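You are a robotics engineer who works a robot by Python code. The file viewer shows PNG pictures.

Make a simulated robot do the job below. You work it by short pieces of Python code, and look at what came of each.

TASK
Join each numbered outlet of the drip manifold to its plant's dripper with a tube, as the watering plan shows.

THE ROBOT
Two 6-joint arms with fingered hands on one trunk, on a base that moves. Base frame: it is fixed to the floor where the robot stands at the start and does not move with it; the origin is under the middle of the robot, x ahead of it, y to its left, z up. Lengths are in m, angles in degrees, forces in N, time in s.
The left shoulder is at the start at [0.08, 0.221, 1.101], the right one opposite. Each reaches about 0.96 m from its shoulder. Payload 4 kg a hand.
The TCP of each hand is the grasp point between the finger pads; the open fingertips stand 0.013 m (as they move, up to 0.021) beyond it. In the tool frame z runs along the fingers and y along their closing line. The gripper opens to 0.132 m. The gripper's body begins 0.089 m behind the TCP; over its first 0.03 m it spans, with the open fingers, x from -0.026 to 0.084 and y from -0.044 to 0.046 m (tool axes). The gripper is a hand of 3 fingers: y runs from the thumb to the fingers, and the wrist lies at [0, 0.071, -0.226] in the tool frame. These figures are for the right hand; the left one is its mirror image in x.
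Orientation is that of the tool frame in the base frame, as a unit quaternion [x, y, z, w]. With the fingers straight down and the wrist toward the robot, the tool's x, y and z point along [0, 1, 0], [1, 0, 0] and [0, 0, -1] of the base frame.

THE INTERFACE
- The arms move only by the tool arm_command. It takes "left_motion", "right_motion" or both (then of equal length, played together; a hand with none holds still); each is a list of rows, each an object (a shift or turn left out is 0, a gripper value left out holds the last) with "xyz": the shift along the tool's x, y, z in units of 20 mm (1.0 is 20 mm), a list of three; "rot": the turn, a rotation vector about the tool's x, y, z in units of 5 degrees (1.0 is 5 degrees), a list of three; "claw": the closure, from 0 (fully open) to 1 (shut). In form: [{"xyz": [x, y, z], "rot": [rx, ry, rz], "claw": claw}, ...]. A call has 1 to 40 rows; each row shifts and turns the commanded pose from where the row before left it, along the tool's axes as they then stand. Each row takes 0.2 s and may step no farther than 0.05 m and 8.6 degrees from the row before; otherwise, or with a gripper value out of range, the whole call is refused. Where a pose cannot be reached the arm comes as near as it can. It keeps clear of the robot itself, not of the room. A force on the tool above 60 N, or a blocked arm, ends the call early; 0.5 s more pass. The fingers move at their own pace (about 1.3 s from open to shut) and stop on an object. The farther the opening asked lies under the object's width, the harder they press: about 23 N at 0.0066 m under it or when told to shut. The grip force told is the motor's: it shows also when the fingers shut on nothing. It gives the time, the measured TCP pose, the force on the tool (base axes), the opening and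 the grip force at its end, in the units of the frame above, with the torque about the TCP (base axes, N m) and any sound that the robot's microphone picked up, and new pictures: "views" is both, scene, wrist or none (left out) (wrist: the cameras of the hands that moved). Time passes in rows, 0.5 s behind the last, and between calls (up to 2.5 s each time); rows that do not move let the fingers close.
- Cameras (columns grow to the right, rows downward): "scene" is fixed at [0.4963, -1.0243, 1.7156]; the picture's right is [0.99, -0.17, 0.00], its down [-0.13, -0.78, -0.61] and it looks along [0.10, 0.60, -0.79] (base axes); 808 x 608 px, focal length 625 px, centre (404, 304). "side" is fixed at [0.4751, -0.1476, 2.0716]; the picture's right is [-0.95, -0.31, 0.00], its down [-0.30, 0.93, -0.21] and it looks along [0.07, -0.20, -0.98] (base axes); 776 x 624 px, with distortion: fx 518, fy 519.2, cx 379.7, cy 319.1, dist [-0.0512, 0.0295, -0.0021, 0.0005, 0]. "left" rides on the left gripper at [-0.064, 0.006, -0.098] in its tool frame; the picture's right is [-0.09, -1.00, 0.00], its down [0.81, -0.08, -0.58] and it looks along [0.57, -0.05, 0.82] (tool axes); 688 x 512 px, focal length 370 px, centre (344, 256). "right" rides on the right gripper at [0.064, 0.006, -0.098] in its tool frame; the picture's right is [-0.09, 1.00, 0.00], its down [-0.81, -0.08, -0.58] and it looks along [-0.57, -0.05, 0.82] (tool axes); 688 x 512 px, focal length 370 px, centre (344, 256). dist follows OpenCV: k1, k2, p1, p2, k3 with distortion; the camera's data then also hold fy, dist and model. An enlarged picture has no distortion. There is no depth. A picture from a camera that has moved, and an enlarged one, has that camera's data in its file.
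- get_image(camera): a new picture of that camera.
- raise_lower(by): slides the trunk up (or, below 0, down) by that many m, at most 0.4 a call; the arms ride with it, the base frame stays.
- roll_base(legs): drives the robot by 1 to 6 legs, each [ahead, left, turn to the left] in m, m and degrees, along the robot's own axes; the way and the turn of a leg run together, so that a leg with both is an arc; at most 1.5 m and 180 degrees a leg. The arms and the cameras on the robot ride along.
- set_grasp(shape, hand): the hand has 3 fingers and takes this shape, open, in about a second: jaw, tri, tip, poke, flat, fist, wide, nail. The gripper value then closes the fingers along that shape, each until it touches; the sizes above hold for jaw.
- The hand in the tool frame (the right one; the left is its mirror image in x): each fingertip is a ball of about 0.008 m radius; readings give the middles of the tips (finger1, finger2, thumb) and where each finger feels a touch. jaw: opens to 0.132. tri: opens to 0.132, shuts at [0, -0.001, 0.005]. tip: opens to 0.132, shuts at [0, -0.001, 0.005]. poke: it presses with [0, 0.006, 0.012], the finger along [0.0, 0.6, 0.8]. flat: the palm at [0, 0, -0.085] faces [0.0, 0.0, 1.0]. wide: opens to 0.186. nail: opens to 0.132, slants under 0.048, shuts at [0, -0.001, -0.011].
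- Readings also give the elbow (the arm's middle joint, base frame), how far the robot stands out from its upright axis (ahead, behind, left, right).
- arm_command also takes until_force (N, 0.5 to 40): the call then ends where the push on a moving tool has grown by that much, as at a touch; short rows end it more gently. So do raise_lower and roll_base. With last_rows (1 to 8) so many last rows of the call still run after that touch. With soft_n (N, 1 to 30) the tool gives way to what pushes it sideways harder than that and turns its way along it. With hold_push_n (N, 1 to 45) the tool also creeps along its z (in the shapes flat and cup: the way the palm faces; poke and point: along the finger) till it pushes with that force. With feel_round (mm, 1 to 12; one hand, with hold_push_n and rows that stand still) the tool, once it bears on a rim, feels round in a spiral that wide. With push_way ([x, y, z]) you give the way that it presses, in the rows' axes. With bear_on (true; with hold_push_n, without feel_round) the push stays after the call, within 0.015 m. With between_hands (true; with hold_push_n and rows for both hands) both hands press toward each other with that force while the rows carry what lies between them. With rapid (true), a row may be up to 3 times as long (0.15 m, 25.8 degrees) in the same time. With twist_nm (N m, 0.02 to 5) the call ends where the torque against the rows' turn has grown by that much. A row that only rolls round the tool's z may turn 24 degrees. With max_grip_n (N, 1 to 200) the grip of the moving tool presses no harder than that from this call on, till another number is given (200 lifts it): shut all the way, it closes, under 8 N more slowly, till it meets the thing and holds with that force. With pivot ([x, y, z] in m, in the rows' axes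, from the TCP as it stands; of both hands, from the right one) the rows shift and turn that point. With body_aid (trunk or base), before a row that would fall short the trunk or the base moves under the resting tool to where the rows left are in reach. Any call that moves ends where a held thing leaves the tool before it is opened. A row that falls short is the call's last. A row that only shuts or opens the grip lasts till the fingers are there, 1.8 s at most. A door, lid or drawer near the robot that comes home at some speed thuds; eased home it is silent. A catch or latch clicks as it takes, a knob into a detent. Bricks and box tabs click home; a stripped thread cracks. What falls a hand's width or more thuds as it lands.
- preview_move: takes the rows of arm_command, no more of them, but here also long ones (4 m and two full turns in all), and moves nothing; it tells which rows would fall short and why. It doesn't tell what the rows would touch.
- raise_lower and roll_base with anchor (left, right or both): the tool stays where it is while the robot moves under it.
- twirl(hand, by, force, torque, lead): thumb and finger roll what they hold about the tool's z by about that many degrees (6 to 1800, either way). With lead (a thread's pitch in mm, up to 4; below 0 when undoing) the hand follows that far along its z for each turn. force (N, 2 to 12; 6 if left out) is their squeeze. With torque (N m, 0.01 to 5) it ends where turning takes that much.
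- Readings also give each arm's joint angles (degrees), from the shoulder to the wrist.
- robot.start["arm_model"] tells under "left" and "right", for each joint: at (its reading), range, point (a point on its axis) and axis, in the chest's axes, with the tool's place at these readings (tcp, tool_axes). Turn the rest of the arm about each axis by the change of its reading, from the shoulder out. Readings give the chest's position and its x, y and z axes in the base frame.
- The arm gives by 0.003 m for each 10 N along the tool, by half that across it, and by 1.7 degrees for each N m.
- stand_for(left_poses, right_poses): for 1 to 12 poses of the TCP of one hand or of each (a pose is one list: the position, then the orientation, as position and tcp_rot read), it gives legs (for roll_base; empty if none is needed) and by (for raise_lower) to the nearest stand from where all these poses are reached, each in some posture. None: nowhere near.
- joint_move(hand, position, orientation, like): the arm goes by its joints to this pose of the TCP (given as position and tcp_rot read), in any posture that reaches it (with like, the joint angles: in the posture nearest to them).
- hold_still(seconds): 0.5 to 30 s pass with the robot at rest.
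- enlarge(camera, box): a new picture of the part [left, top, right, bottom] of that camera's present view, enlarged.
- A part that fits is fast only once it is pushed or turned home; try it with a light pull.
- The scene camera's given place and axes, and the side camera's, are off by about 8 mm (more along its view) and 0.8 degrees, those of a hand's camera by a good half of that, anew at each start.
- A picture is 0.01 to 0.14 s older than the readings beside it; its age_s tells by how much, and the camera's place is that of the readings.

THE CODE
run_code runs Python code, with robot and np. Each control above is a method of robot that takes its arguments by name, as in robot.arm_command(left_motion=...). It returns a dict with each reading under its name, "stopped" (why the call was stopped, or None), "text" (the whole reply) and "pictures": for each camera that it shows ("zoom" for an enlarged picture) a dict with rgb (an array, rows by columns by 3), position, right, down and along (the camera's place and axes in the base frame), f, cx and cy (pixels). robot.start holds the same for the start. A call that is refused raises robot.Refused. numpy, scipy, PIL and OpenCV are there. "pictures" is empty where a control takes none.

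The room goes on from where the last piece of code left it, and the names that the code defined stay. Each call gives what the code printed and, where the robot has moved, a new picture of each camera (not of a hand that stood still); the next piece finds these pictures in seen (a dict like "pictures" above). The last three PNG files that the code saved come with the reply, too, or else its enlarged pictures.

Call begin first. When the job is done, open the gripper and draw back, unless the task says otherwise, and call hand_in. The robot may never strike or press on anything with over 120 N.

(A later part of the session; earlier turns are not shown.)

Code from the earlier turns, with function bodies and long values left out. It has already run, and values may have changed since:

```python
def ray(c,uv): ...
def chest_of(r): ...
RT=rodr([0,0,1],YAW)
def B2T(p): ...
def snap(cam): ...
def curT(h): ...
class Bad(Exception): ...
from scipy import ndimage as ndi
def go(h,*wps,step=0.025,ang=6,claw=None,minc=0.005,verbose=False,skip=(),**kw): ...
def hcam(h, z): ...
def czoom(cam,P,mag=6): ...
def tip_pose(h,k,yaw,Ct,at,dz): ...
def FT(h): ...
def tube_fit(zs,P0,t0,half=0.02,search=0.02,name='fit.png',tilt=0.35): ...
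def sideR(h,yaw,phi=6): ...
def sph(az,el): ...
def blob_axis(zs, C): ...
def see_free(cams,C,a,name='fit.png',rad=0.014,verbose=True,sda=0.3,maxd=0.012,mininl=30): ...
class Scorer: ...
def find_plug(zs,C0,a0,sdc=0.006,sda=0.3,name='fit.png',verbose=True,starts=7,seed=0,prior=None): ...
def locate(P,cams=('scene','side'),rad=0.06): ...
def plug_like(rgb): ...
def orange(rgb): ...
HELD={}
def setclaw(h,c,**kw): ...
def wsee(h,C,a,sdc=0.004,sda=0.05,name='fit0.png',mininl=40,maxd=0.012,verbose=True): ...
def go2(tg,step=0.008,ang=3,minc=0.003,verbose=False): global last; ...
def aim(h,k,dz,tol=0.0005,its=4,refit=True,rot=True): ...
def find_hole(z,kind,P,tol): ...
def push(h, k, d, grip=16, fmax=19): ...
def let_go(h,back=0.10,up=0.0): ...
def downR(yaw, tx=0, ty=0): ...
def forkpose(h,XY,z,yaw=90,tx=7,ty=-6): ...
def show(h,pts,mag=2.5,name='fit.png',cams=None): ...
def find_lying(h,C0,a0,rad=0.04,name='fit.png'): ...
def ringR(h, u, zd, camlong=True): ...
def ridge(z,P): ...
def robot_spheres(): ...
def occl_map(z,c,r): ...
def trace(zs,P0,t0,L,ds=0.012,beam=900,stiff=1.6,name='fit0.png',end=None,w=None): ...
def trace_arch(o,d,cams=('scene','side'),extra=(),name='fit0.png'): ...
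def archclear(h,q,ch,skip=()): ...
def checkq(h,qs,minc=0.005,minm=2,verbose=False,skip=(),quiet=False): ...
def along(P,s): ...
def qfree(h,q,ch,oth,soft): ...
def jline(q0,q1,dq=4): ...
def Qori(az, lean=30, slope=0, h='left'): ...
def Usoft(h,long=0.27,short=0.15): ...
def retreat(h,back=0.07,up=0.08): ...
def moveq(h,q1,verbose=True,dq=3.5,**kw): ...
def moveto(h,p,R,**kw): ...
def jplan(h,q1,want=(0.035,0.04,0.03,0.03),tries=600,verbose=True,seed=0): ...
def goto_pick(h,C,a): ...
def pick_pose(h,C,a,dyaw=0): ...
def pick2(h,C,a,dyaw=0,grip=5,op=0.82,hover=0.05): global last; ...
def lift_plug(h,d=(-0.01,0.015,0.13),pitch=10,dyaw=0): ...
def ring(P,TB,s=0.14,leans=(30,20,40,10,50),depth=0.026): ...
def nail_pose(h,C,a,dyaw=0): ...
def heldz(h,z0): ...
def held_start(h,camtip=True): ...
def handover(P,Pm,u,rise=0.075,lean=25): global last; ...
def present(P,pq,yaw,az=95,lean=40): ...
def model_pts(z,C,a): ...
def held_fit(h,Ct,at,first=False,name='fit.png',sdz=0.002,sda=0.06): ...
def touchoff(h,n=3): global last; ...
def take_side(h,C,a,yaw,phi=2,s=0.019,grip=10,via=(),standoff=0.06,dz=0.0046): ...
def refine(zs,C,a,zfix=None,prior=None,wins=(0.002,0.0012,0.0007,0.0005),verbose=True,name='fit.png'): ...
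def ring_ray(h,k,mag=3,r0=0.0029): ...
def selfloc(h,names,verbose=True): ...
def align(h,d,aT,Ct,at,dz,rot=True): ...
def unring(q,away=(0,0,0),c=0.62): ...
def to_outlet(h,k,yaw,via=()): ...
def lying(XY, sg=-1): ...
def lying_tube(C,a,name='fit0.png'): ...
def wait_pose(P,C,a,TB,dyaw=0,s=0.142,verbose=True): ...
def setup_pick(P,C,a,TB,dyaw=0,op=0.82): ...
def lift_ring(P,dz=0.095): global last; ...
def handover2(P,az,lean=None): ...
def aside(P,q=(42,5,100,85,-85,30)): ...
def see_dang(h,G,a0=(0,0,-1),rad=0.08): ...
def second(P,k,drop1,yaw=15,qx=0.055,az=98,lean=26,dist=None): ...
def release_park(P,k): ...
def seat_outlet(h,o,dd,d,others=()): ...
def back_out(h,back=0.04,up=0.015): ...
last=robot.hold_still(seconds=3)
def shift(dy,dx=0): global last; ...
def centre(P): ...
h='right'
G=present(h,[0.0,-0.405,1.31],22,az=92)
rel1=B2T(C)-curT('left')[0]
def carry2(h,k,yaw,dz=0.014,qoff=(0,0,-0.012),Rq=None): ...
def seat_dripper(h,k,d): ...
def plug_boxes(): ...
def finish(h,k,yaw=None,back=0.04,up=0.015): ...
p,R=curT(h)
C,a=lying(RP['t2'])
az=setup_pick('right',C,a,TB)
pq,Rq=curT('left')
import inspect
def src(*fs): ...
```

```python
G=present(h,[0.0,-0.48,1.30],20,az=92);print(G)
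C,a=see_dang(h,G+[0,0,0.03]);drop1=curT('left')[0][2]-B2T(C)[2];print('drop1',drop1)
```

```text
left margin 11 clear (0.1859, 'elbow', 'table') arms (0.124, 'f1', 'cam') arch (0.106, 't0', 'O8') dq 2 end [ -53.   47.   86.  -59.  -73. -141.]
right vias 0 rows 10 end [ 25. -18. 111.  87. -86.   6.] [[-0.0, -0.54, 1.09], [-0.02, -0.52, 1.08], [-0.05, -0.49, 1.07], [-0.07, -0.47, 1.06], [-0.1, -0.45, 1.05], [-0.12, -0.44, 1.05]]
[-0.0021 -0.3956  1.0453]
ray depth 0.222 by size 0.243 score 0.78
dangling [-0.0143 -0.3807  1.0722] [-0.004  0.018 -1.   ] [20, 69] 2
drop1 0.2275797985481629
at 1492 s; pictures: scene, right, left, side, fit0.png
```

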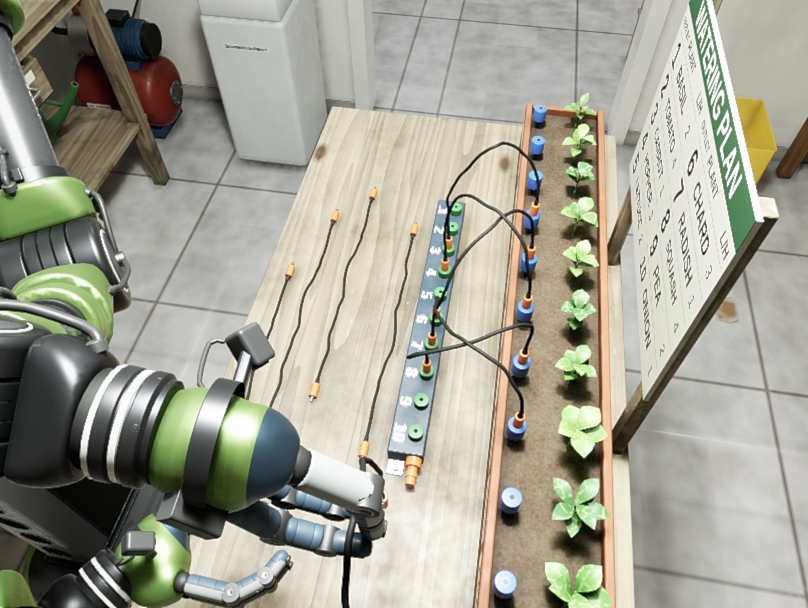

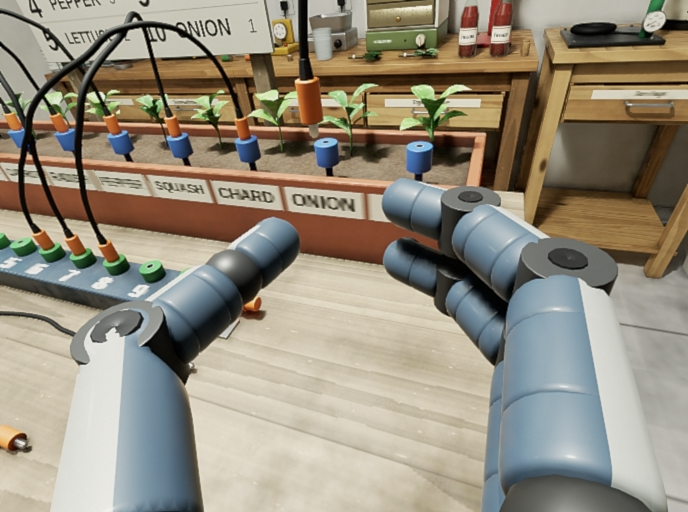

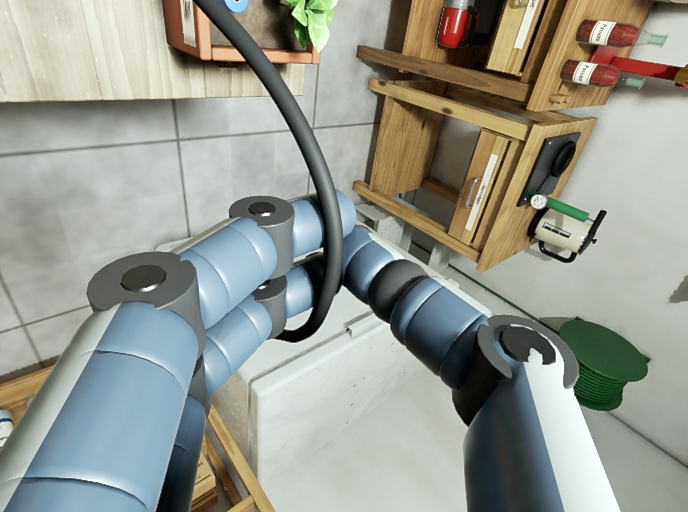

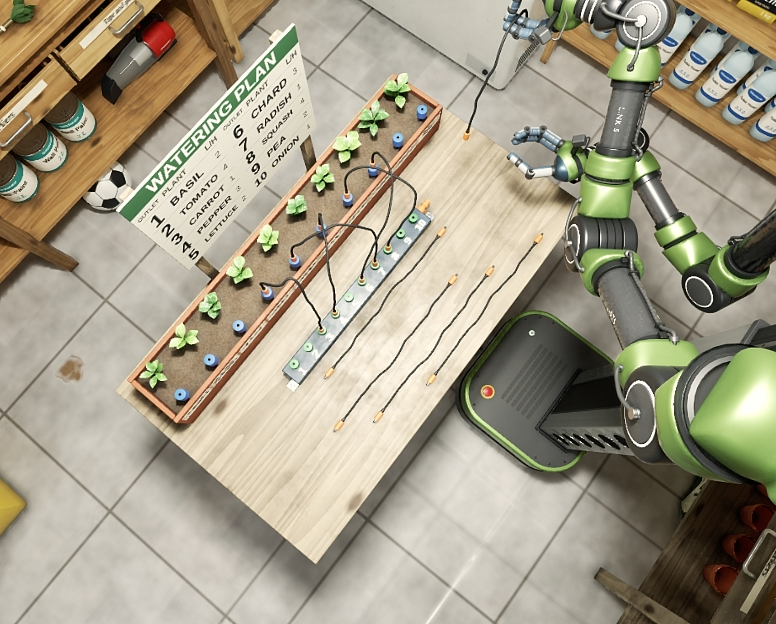

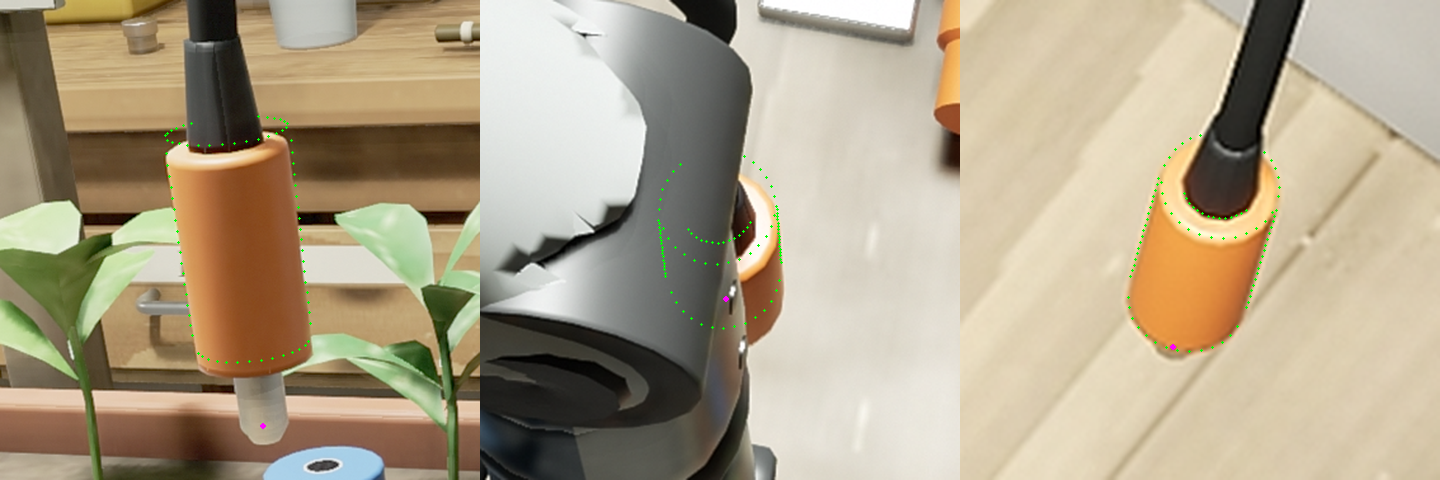

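```python
take_side(h,C,a,20,phi=1)
```

```text
right margin 32 clear (0.1364, 'wrist', 'table') arms (0.123, 'cam', 'fore1') arch (0.18, 't0', 'O8') dq 3 end [ 16. -14. 111.  88. -77.   9.]
plug C [-0.0112 -0.3822  1.0695] a [-0.022 -0.008 -1.   ] inl [64] [0.62]
offset in tool axes [ 1.2 -0.3  0.4] [65]
offset in tool axes [0.1 0.3 0.4] [64]
touch depth mm (upper,lower,thumb) [-1.4 -0.3 -0.4]
held C [-7.7 -0.   4.3] a [-0.992 -0.126  0.007] tip [-27.5  -2.5   4.4] 47
at 1499 s; pictures: scene, right, side, fit0.png, fit.png
```

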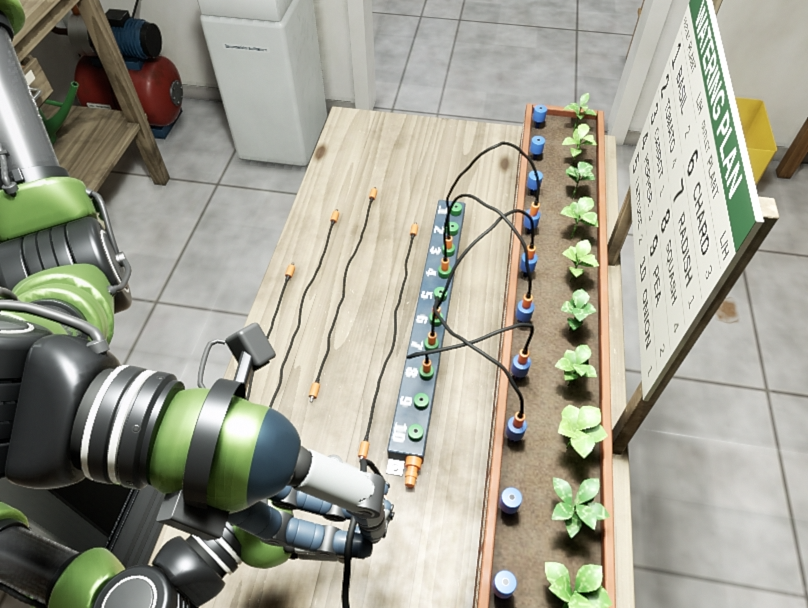

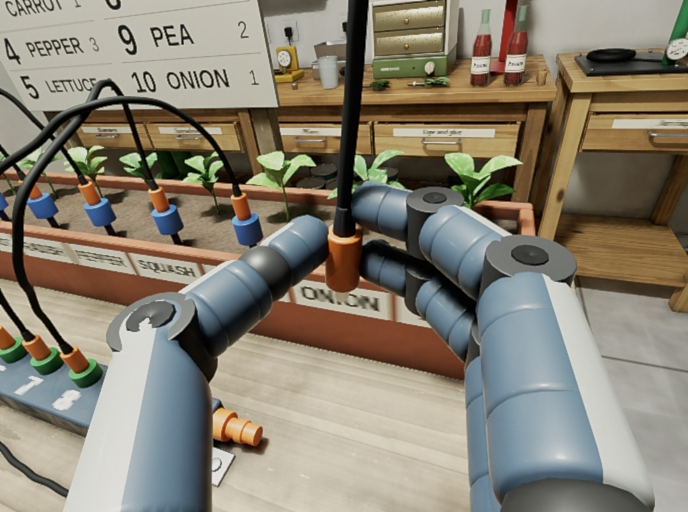

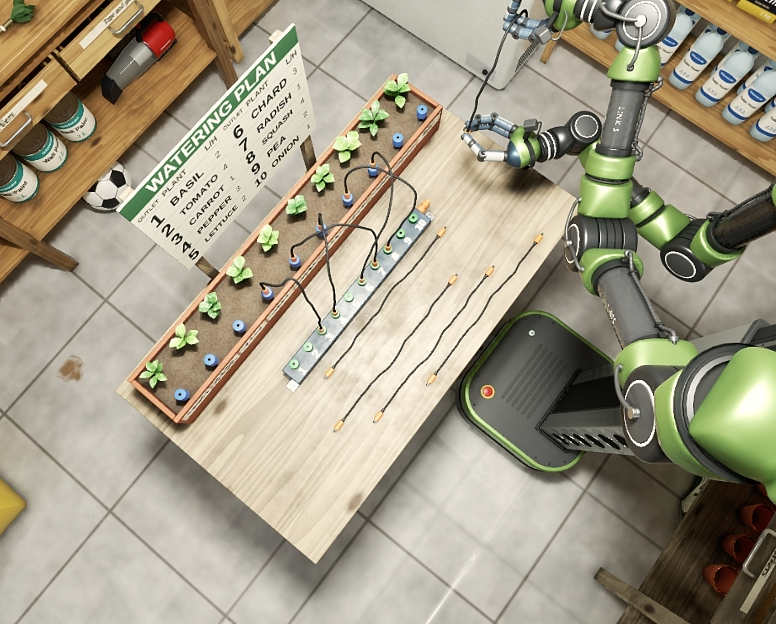

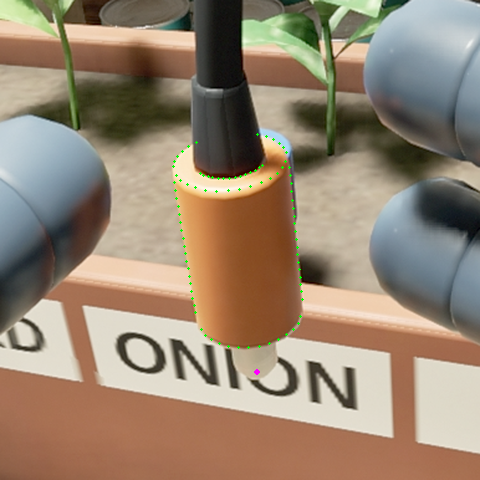

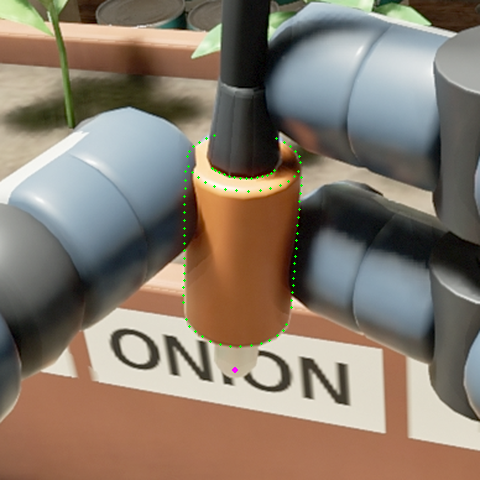

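```python
carry2(h,'D9',20);d=aim(h,'D9',0.008,tol=0.0006)
```

```text
arch (0.07, 't1', 'O6')
touch depth mm (upper,lower,thumb) [-1.4 -0.6 -0.3]
held C [-7.8 -0.   4.3] a [-0.993 -0.12  -0.005] tip [-27.6  -2.4   4.2] 54
selfloc ['D9'] [-0.1 -0.2 -0.1] [-0.  0. -0.]
tip-hole [ 0.4  0.4 12.1] tilt [-0.5 -0.8]
selfloc ['D9'] [-0.1 -0.  -0.1] [-0.  0. -0.]
tip-hole [ 0.4 -0.8  8.1] tilt [-0.4  0.3]
held C [-7.8 -0.   4.3] a [-0.993 -0.12  -0.009] tip [-27.7  -2.4   4.1] 54
selfloc ['D9'] [-0.2 -0.9 -0.5] [-0.  0. -0.]
tip-hole [-1.1  0.   8.7] tilt [-0.  -0.1]
selfloc ['D9'] [-0.  -0.4 -0.2] [-0.  0. -0.]
tip-hole [0.2 0.5 6.9] tilt [-0.  -0.1]
at 1507 s; pictures: scene, right, left, side, fit.png
```

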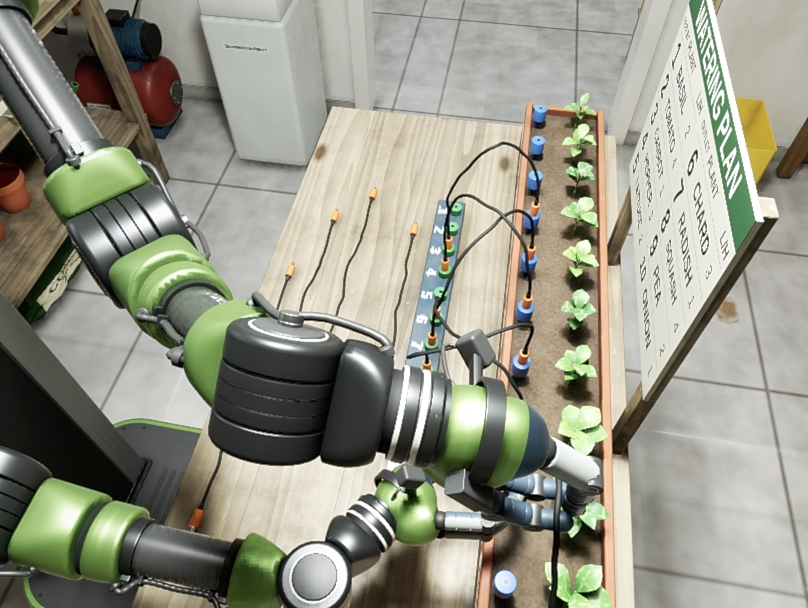

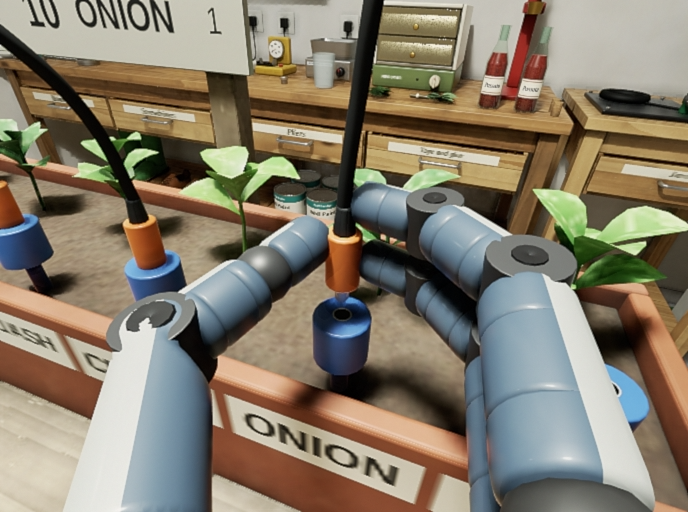

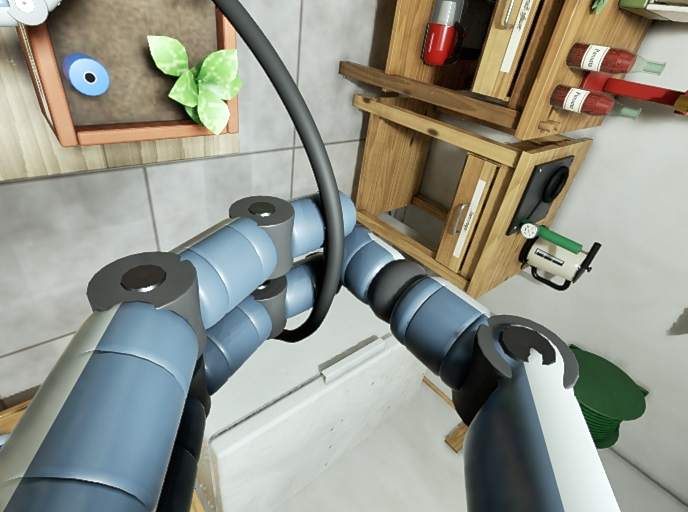

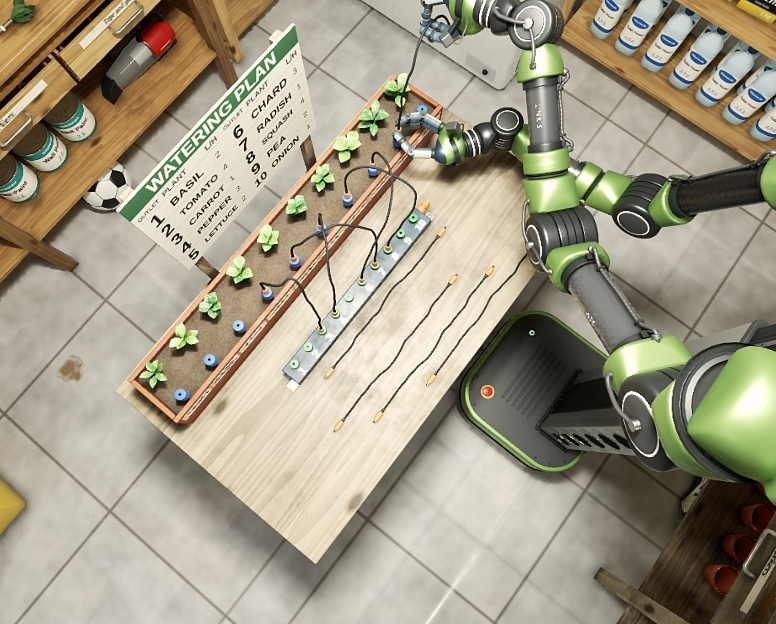

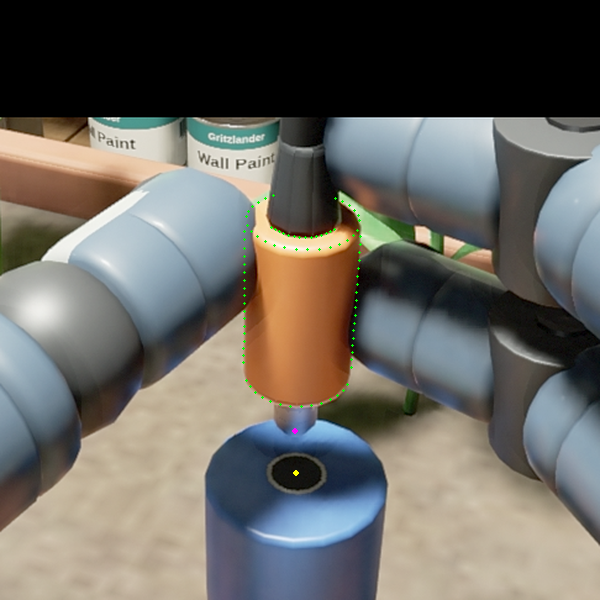

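```python
seat_dripper(h,'D9',d)
```

```text
depth,Fz,Fxy [(-1.1, 0.8, 0.9), (0.9, -0.6, 0.7), (2.0, 2.3, 1.6), (1.3, 2.7, 1.6), (1.8, 4.8, 1.5), (3.5, 5.6, 1.3), (4.1, 7.7, 2.2), (4.6, 8.6, 2.2), (6.8, 11.4, 3.9), (7.1, 11.6, 1.4), (9.9, 9.8, 1.6), (10.4, 9.2, 2.2)] snap
pressed 10.8 left [-0.7  0.2  2.6] None
touch after opening None
heard None None
D9 shoulder gap mm 0.6 tilt [-0.7 -1.3] [60, 1]
right margin 47 clear (0.0355, 'f0', 'pD9') arms (0.142, 'cam', 'f2') arch (0.098, 't0', 'O6') dq 2 end [  7.   1.  93.  82. -68.   2.]
at 1525 s; pictures: scene, right, left, side, fit.png
```

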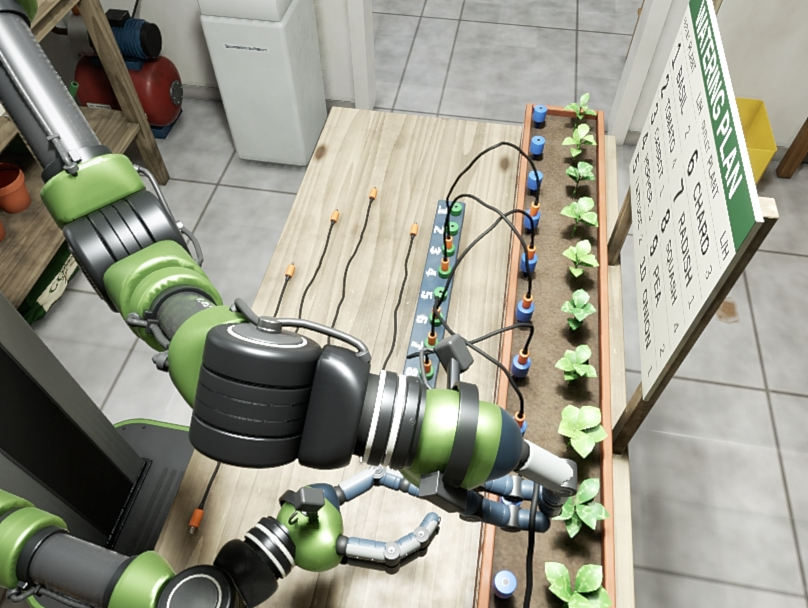

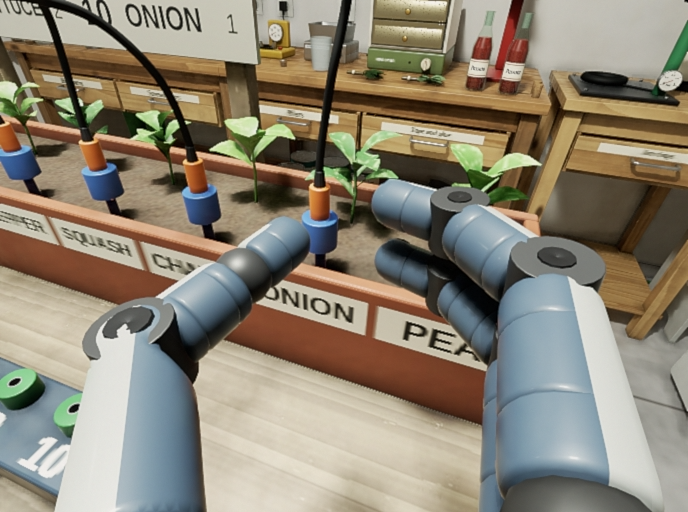

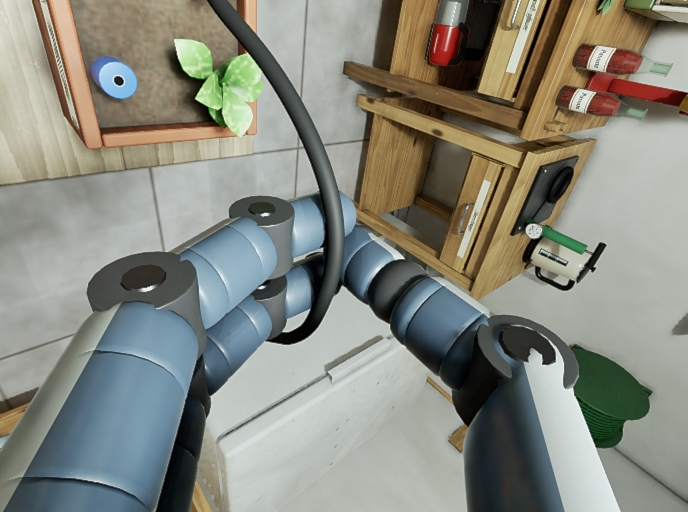

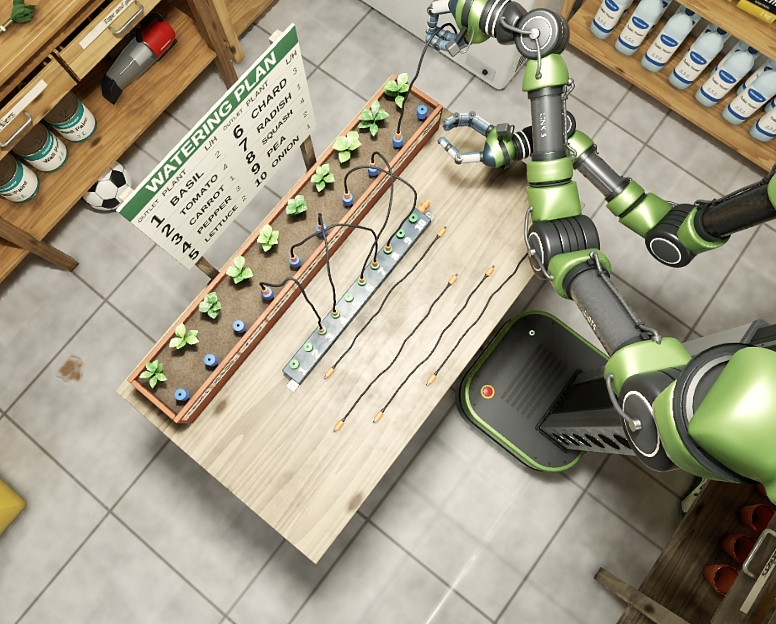

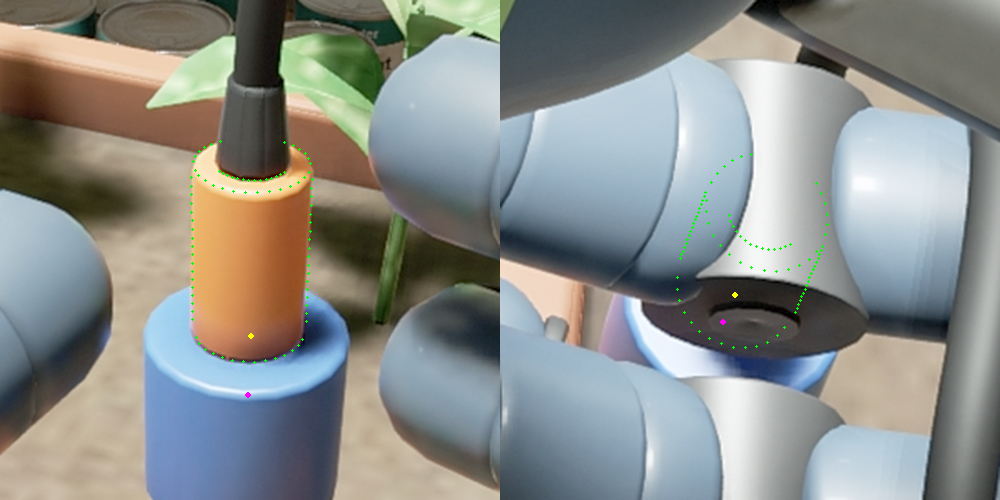

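```python
C,a=second(h,'D9',drop1,az=95)
```

```text
right vias 0 rows 19 end [ 32.  -8. 127.  68. -95.  21.] [[0.03, -0.38, 1.05], [0.01, -0.42, 1.08], [-0.01, -0.45, 1.1], [-0.04, -0.48, 1.12], [-0.07, -0.51, 1.13], [-0.08, -0.52, 1.14]]
left margin 28 clear (0.153, 't2', 'board') arms (0.101, 'wrist', 'cam') arch (0.201, 'f0', 'O6') dq 2 end [ -42.   45.   84.  -44.  -77. -144.]
ray depth 0.291 by size 0.291 score -0.0
dangling [ 0.0862 -0.5061  1.1086] [ 0.124 -0.421 -0.899] [35, 18] 1
at 1534 s; pictures: scene, right, left, side, fit0.png
```

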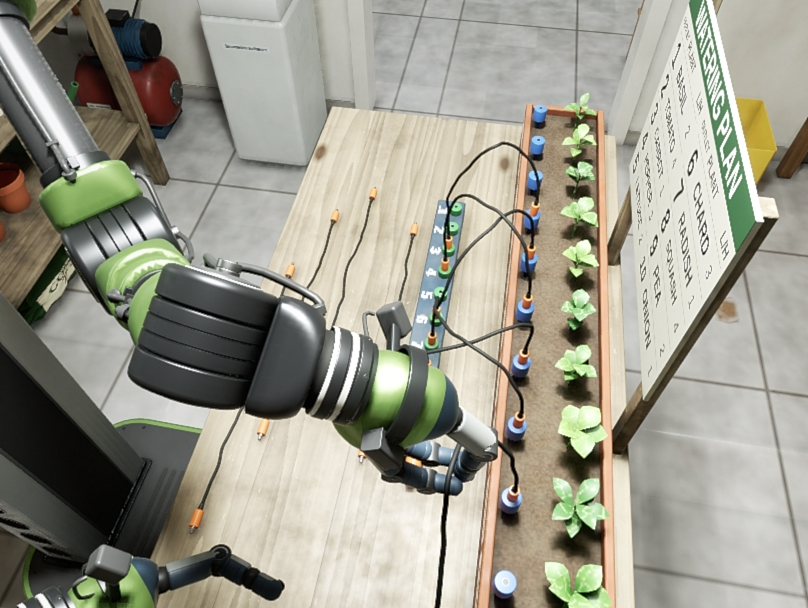

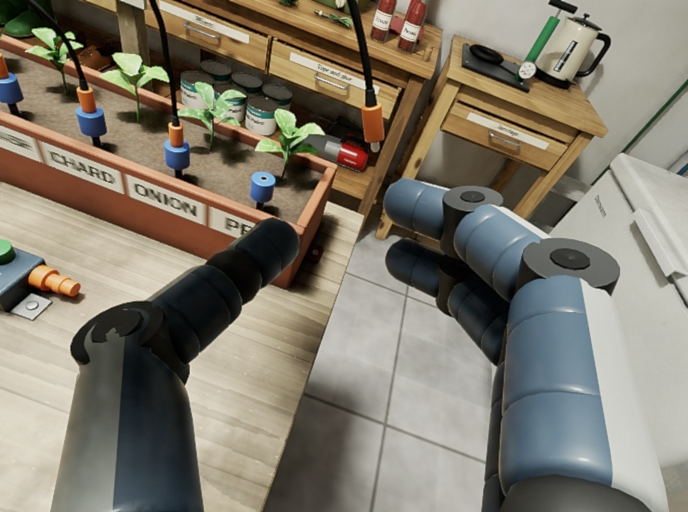

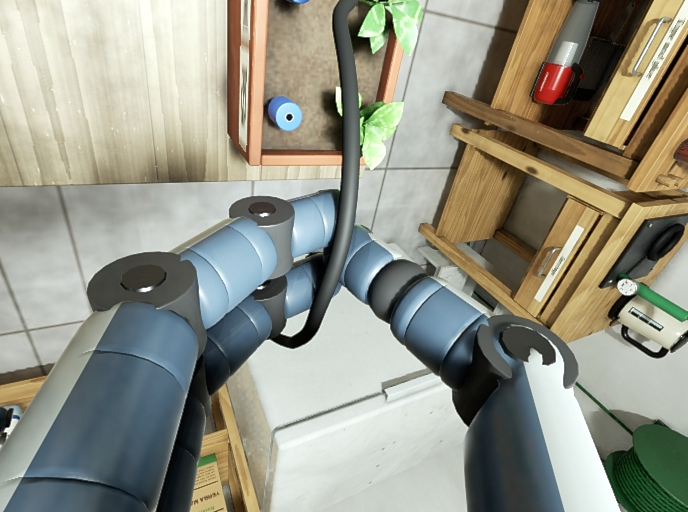

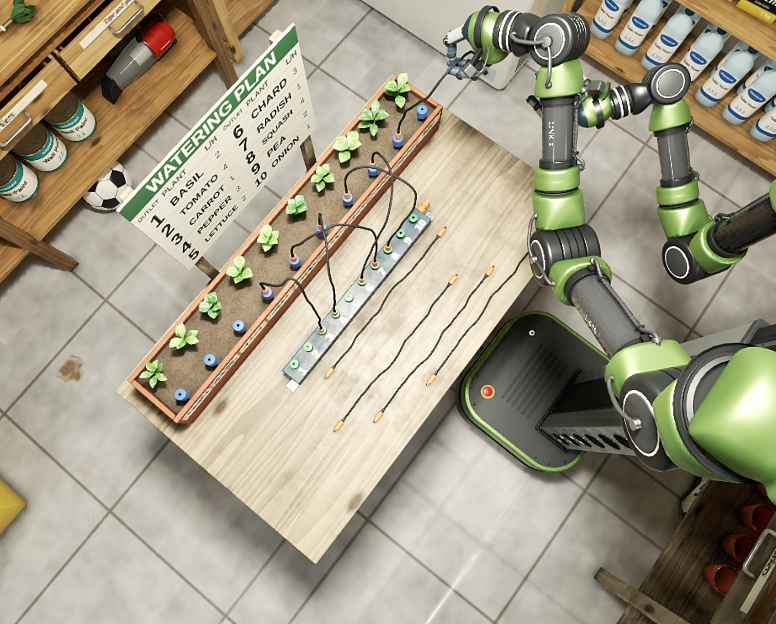

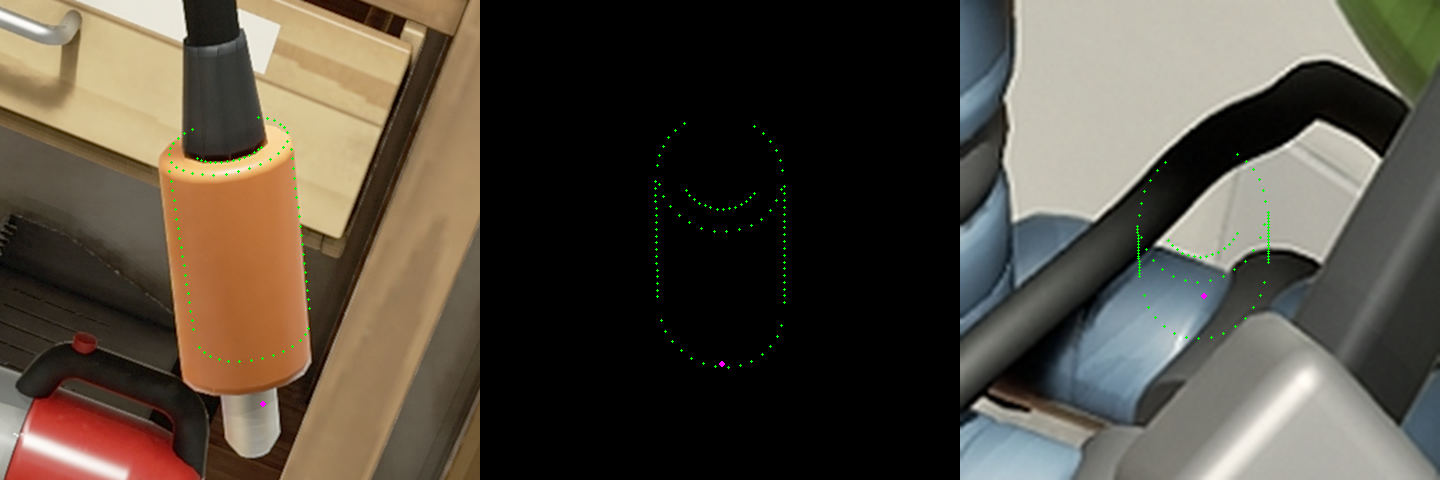

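```python
def blob_ray(h,C,tolang=0.2):
    z=hcam(h,snap(h));m=ndi.binary_opening(orange(z['rgb']),iterations=2);lab,n=ndi.label(m);c=[]
    for i,sl in enumerate(ndi.find_objects(lab)):
        ys,xs=np.nonzero(lab[sl]==i+1)
        if len(xs)<120: continue
        uv=np.array([xs.mean()+sl[1].start+.5,ys.mean()+sl[0].start+.5]);o,dd=ray(z,uv);dd=dd/np.linalg.norm(dd)
        dist=z['f']*np.sqrt(270e-6/len(xs))/(dd@z['along'])**1.5;c.append((np.linalg.norm(o+dd*dist-C),o,dd,dist))
    e,o,dd,dist=min(c,key=lambda t:t[0])
    if e>0.08: raise Bad('blob off %.3f'%e)
    return o,dd,dist
def stereo_dang(h,C,a,d):
    o1,d1,s1=blob_ray(h,C);z1=czoom(h,o1+d1*s1,min(5,max(2.5,s1/0.06)))
    p,R=curT(h);go(h,(p+np.array(d),R),step=0.01)
    o2,d2,s2=blob_ray(h,C);z2=czoom(h,o2+d2*s2,min(5,max(2.5,s2/0.06)))
    t=np.linalg.lstsq(np.c_[d1,-d2],o2-o1,rcond=None)[0];P1,P2=o1+d1*t[0],o2+d2*t[1];print('tri',np.round(B2T((P1+P2)/2),4),'miss',round(np.linalg.norm(P1-P2),4),'dist',np.round(t,3),'size',round(s1,3),round(s2,3))
    C,a=find_plug([z1,z2],(P1+P2)/2,a,sdc=0.003,sda=0.25,name='fit0.png')
    if min(refine.inl)<20: raise Bad('poor fit')
    return C,a
C,a=stereo_dang(h,C,RT@np.array([0,-0.35,-0.93]),[0.035,-0.04,0.0]);print(curT(h)[0])
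```

```text
tri [ 0.0538 -0.5083  1.1196] miss 0.0014 dist [0.252 0.225] size 0.283 0.255
plug C [ 0.0534 -0.508   1.1205] a [-0.067 -0.433 -0.899] inl [47, 33] [0.93, 0.88]
[-0.0481 -0.5575  1.1389]
at 1536 s; pictures: scene, right, side, fit0.png
```

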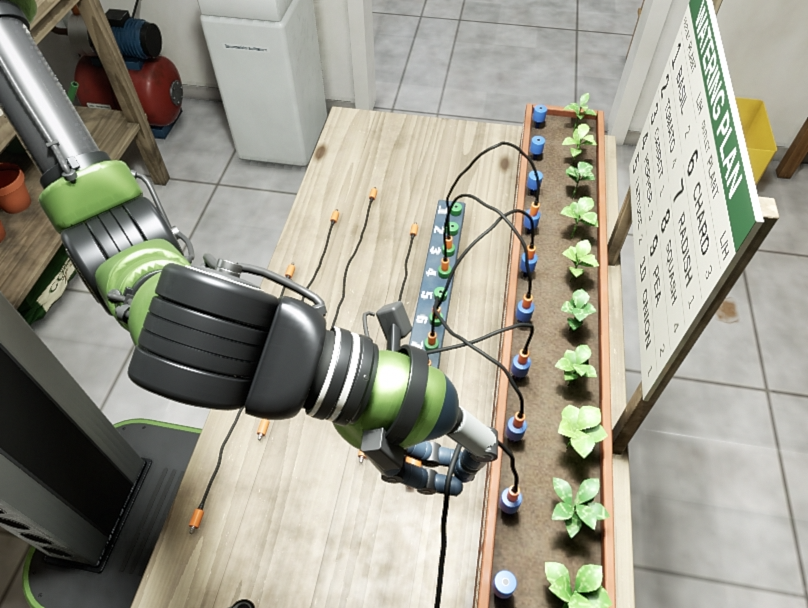

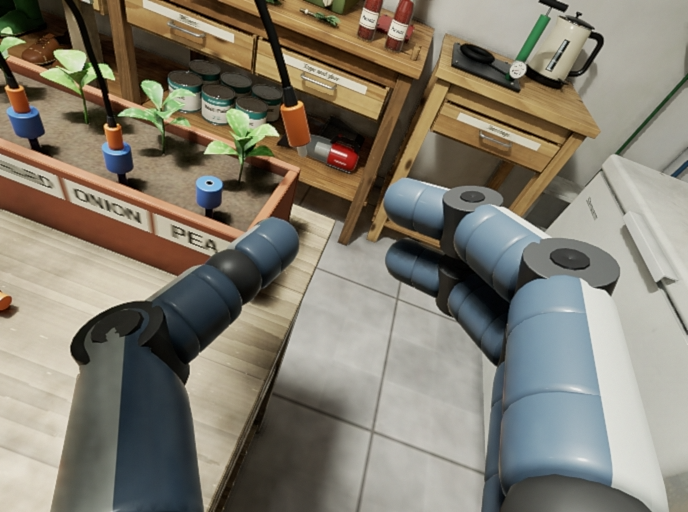

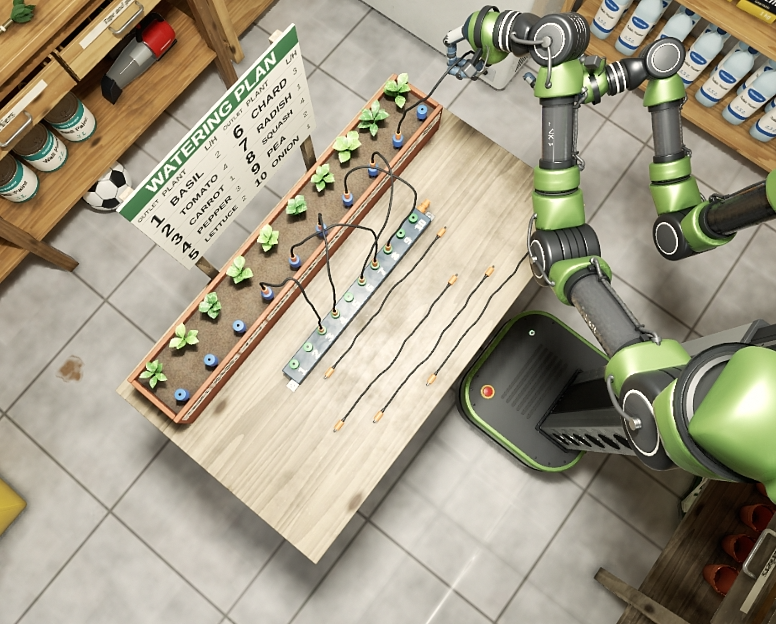

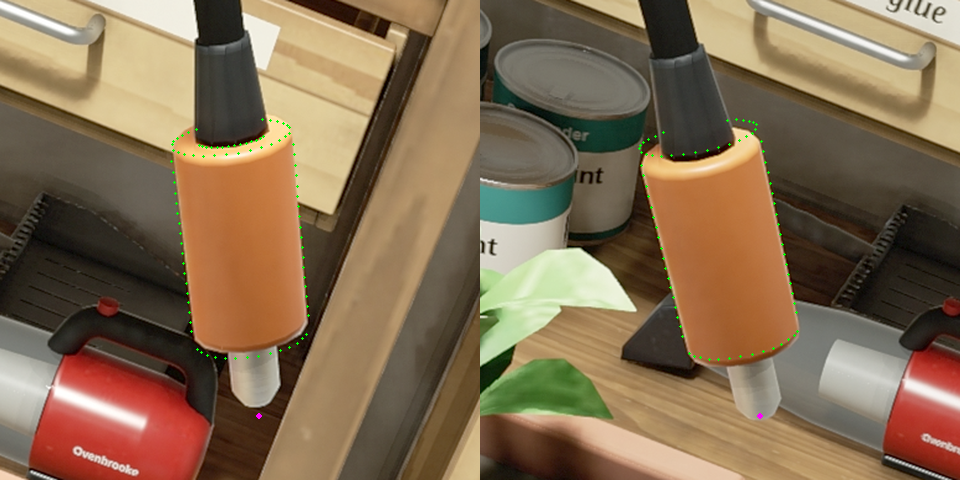

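```python
take_side(h,C,a,12,phi=3.5,standoff=0.05)
```

```text
right margin 20 clear (0.177, 't0', 'plants') arms (0.097, 'cam', 'f2') arch (0.26, 't2', 'O8') dq 3 end [ 22.   1. 118.  58. -86.  23.]
plug C [ 0.0601 -0.5074  1.116 ] a [-0.03  -0.414 -0.91 ] inl [68] [0.67]
offset in tool axes [ 0.6 -0.1  0.3] [74]
touch depth mm (upper,lower,thumb) [-3.1 -0.1 -1.2]
regrasp
offset in tool axes [-0.1 -0.2  2.5] [74]
offset in tool axes [-0.7  0.1  1. ] [73]
offset in tool axes [-0.1 -0.1  0.5] [74]
touch depth mm (upper,lower,thumb) [-0.9  0.5 -0.1]
held C [-5.9  2.2  5. ] a [-0.982 -0.038  0.183] tip [-25.6   1.5   8.7] 39
at 1548 s; pictures: scene, right, side, fit0.png, fit.png
```

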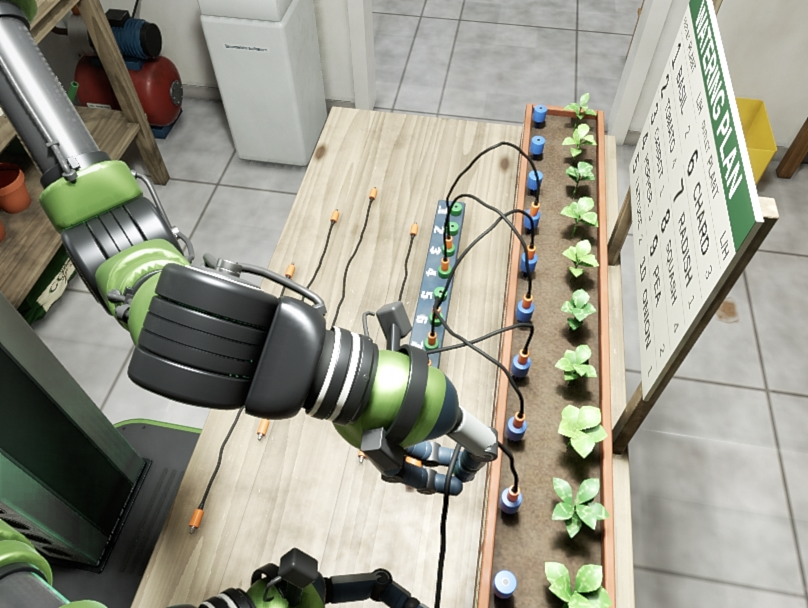

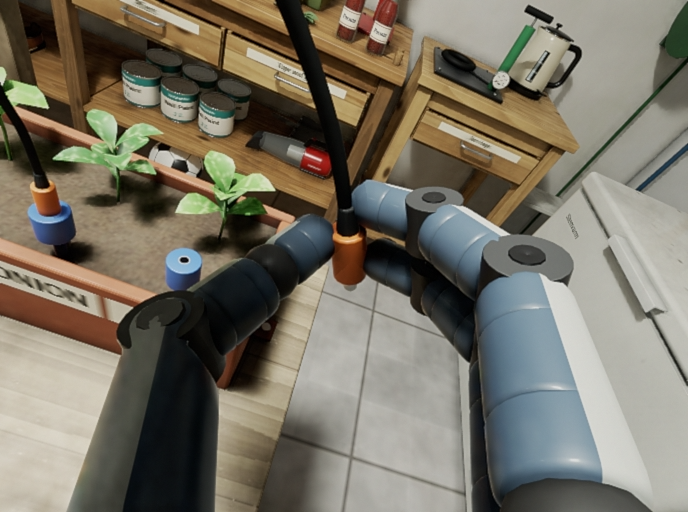

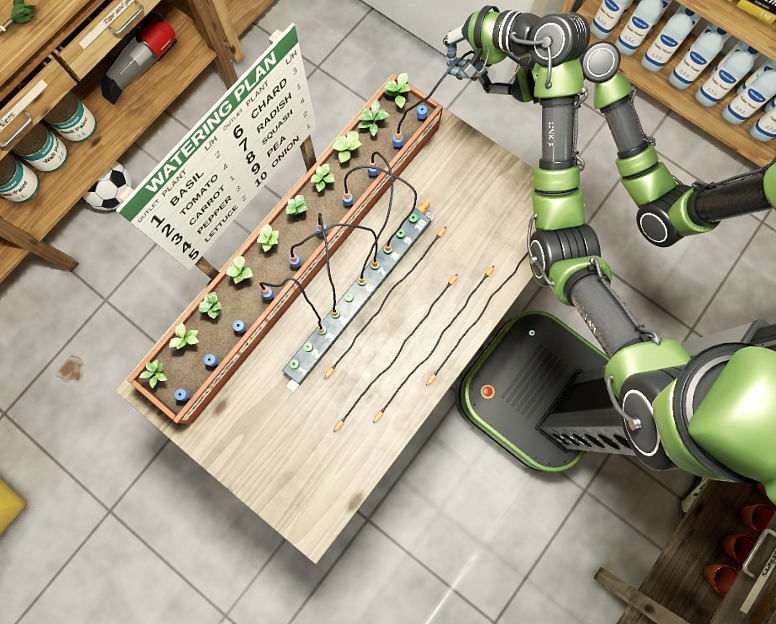

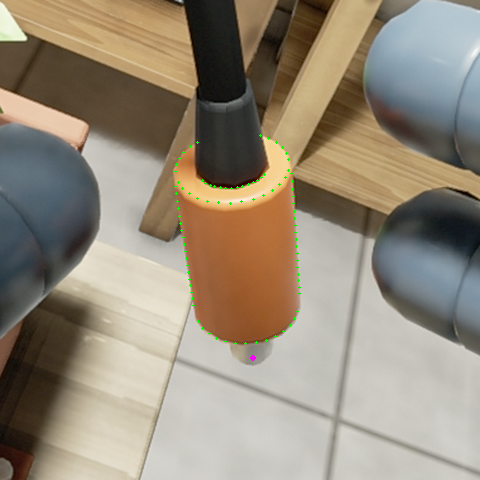

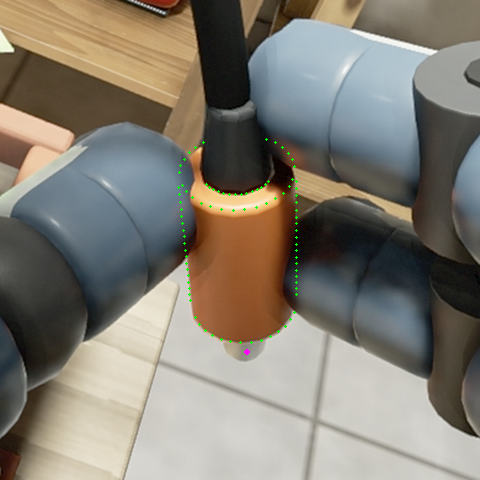

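```python
release_park(h,'D9');HELD[h]=held_fit(h,*HELD[h]);touchoff(h,2);print(curT(h)[0]);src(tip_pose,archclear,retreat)
ch=chest_of(last)
for yaw in (5,10,15,20,25):
    pt,Rt=tip_pose(h,'O10',yaw,*HELD[h],0.0);print(yaw,pt.round(3))
```

```text
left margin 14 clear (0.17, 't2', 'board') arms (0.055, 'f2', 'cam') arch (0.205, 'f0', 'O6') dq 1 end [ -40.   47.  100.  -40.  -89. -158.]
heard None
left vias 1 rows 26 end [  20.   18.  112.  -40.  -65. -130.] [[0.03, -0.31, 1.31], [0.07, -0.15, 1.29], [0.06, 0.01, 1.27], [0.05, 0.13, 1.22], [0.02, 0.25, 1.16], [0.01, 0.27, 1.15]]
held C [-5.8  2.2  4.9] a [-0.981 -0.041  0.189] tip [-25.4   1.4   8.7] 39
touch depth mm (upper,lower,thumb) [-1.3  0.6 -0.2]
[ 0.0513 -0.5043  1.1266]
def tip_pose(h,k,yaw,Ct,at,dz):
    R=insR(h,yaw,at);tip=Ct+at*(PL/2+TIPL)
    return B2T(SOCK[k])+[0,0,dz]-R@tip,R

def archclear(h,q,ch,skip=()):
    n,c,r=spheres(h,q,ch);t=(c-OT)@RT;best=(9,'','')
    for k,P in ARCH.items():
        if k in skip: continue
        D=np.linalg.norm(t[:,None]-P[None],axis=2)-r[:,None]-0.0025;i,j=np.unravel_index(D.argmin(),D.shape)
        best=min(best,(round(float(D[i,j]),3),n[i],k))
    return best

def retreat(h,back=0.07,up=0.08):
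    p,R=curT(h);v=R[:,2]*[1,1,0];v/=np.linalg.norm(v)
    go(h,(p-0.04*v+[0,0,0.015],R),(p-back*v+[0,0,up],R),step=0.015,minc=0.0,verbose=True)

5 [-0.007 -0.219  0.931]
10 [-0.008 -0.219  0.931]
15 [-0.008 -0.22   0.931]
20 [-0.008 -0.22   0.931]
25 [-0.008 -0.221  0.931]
at 1560 s; pictures: scene, left, side, fit.png
```

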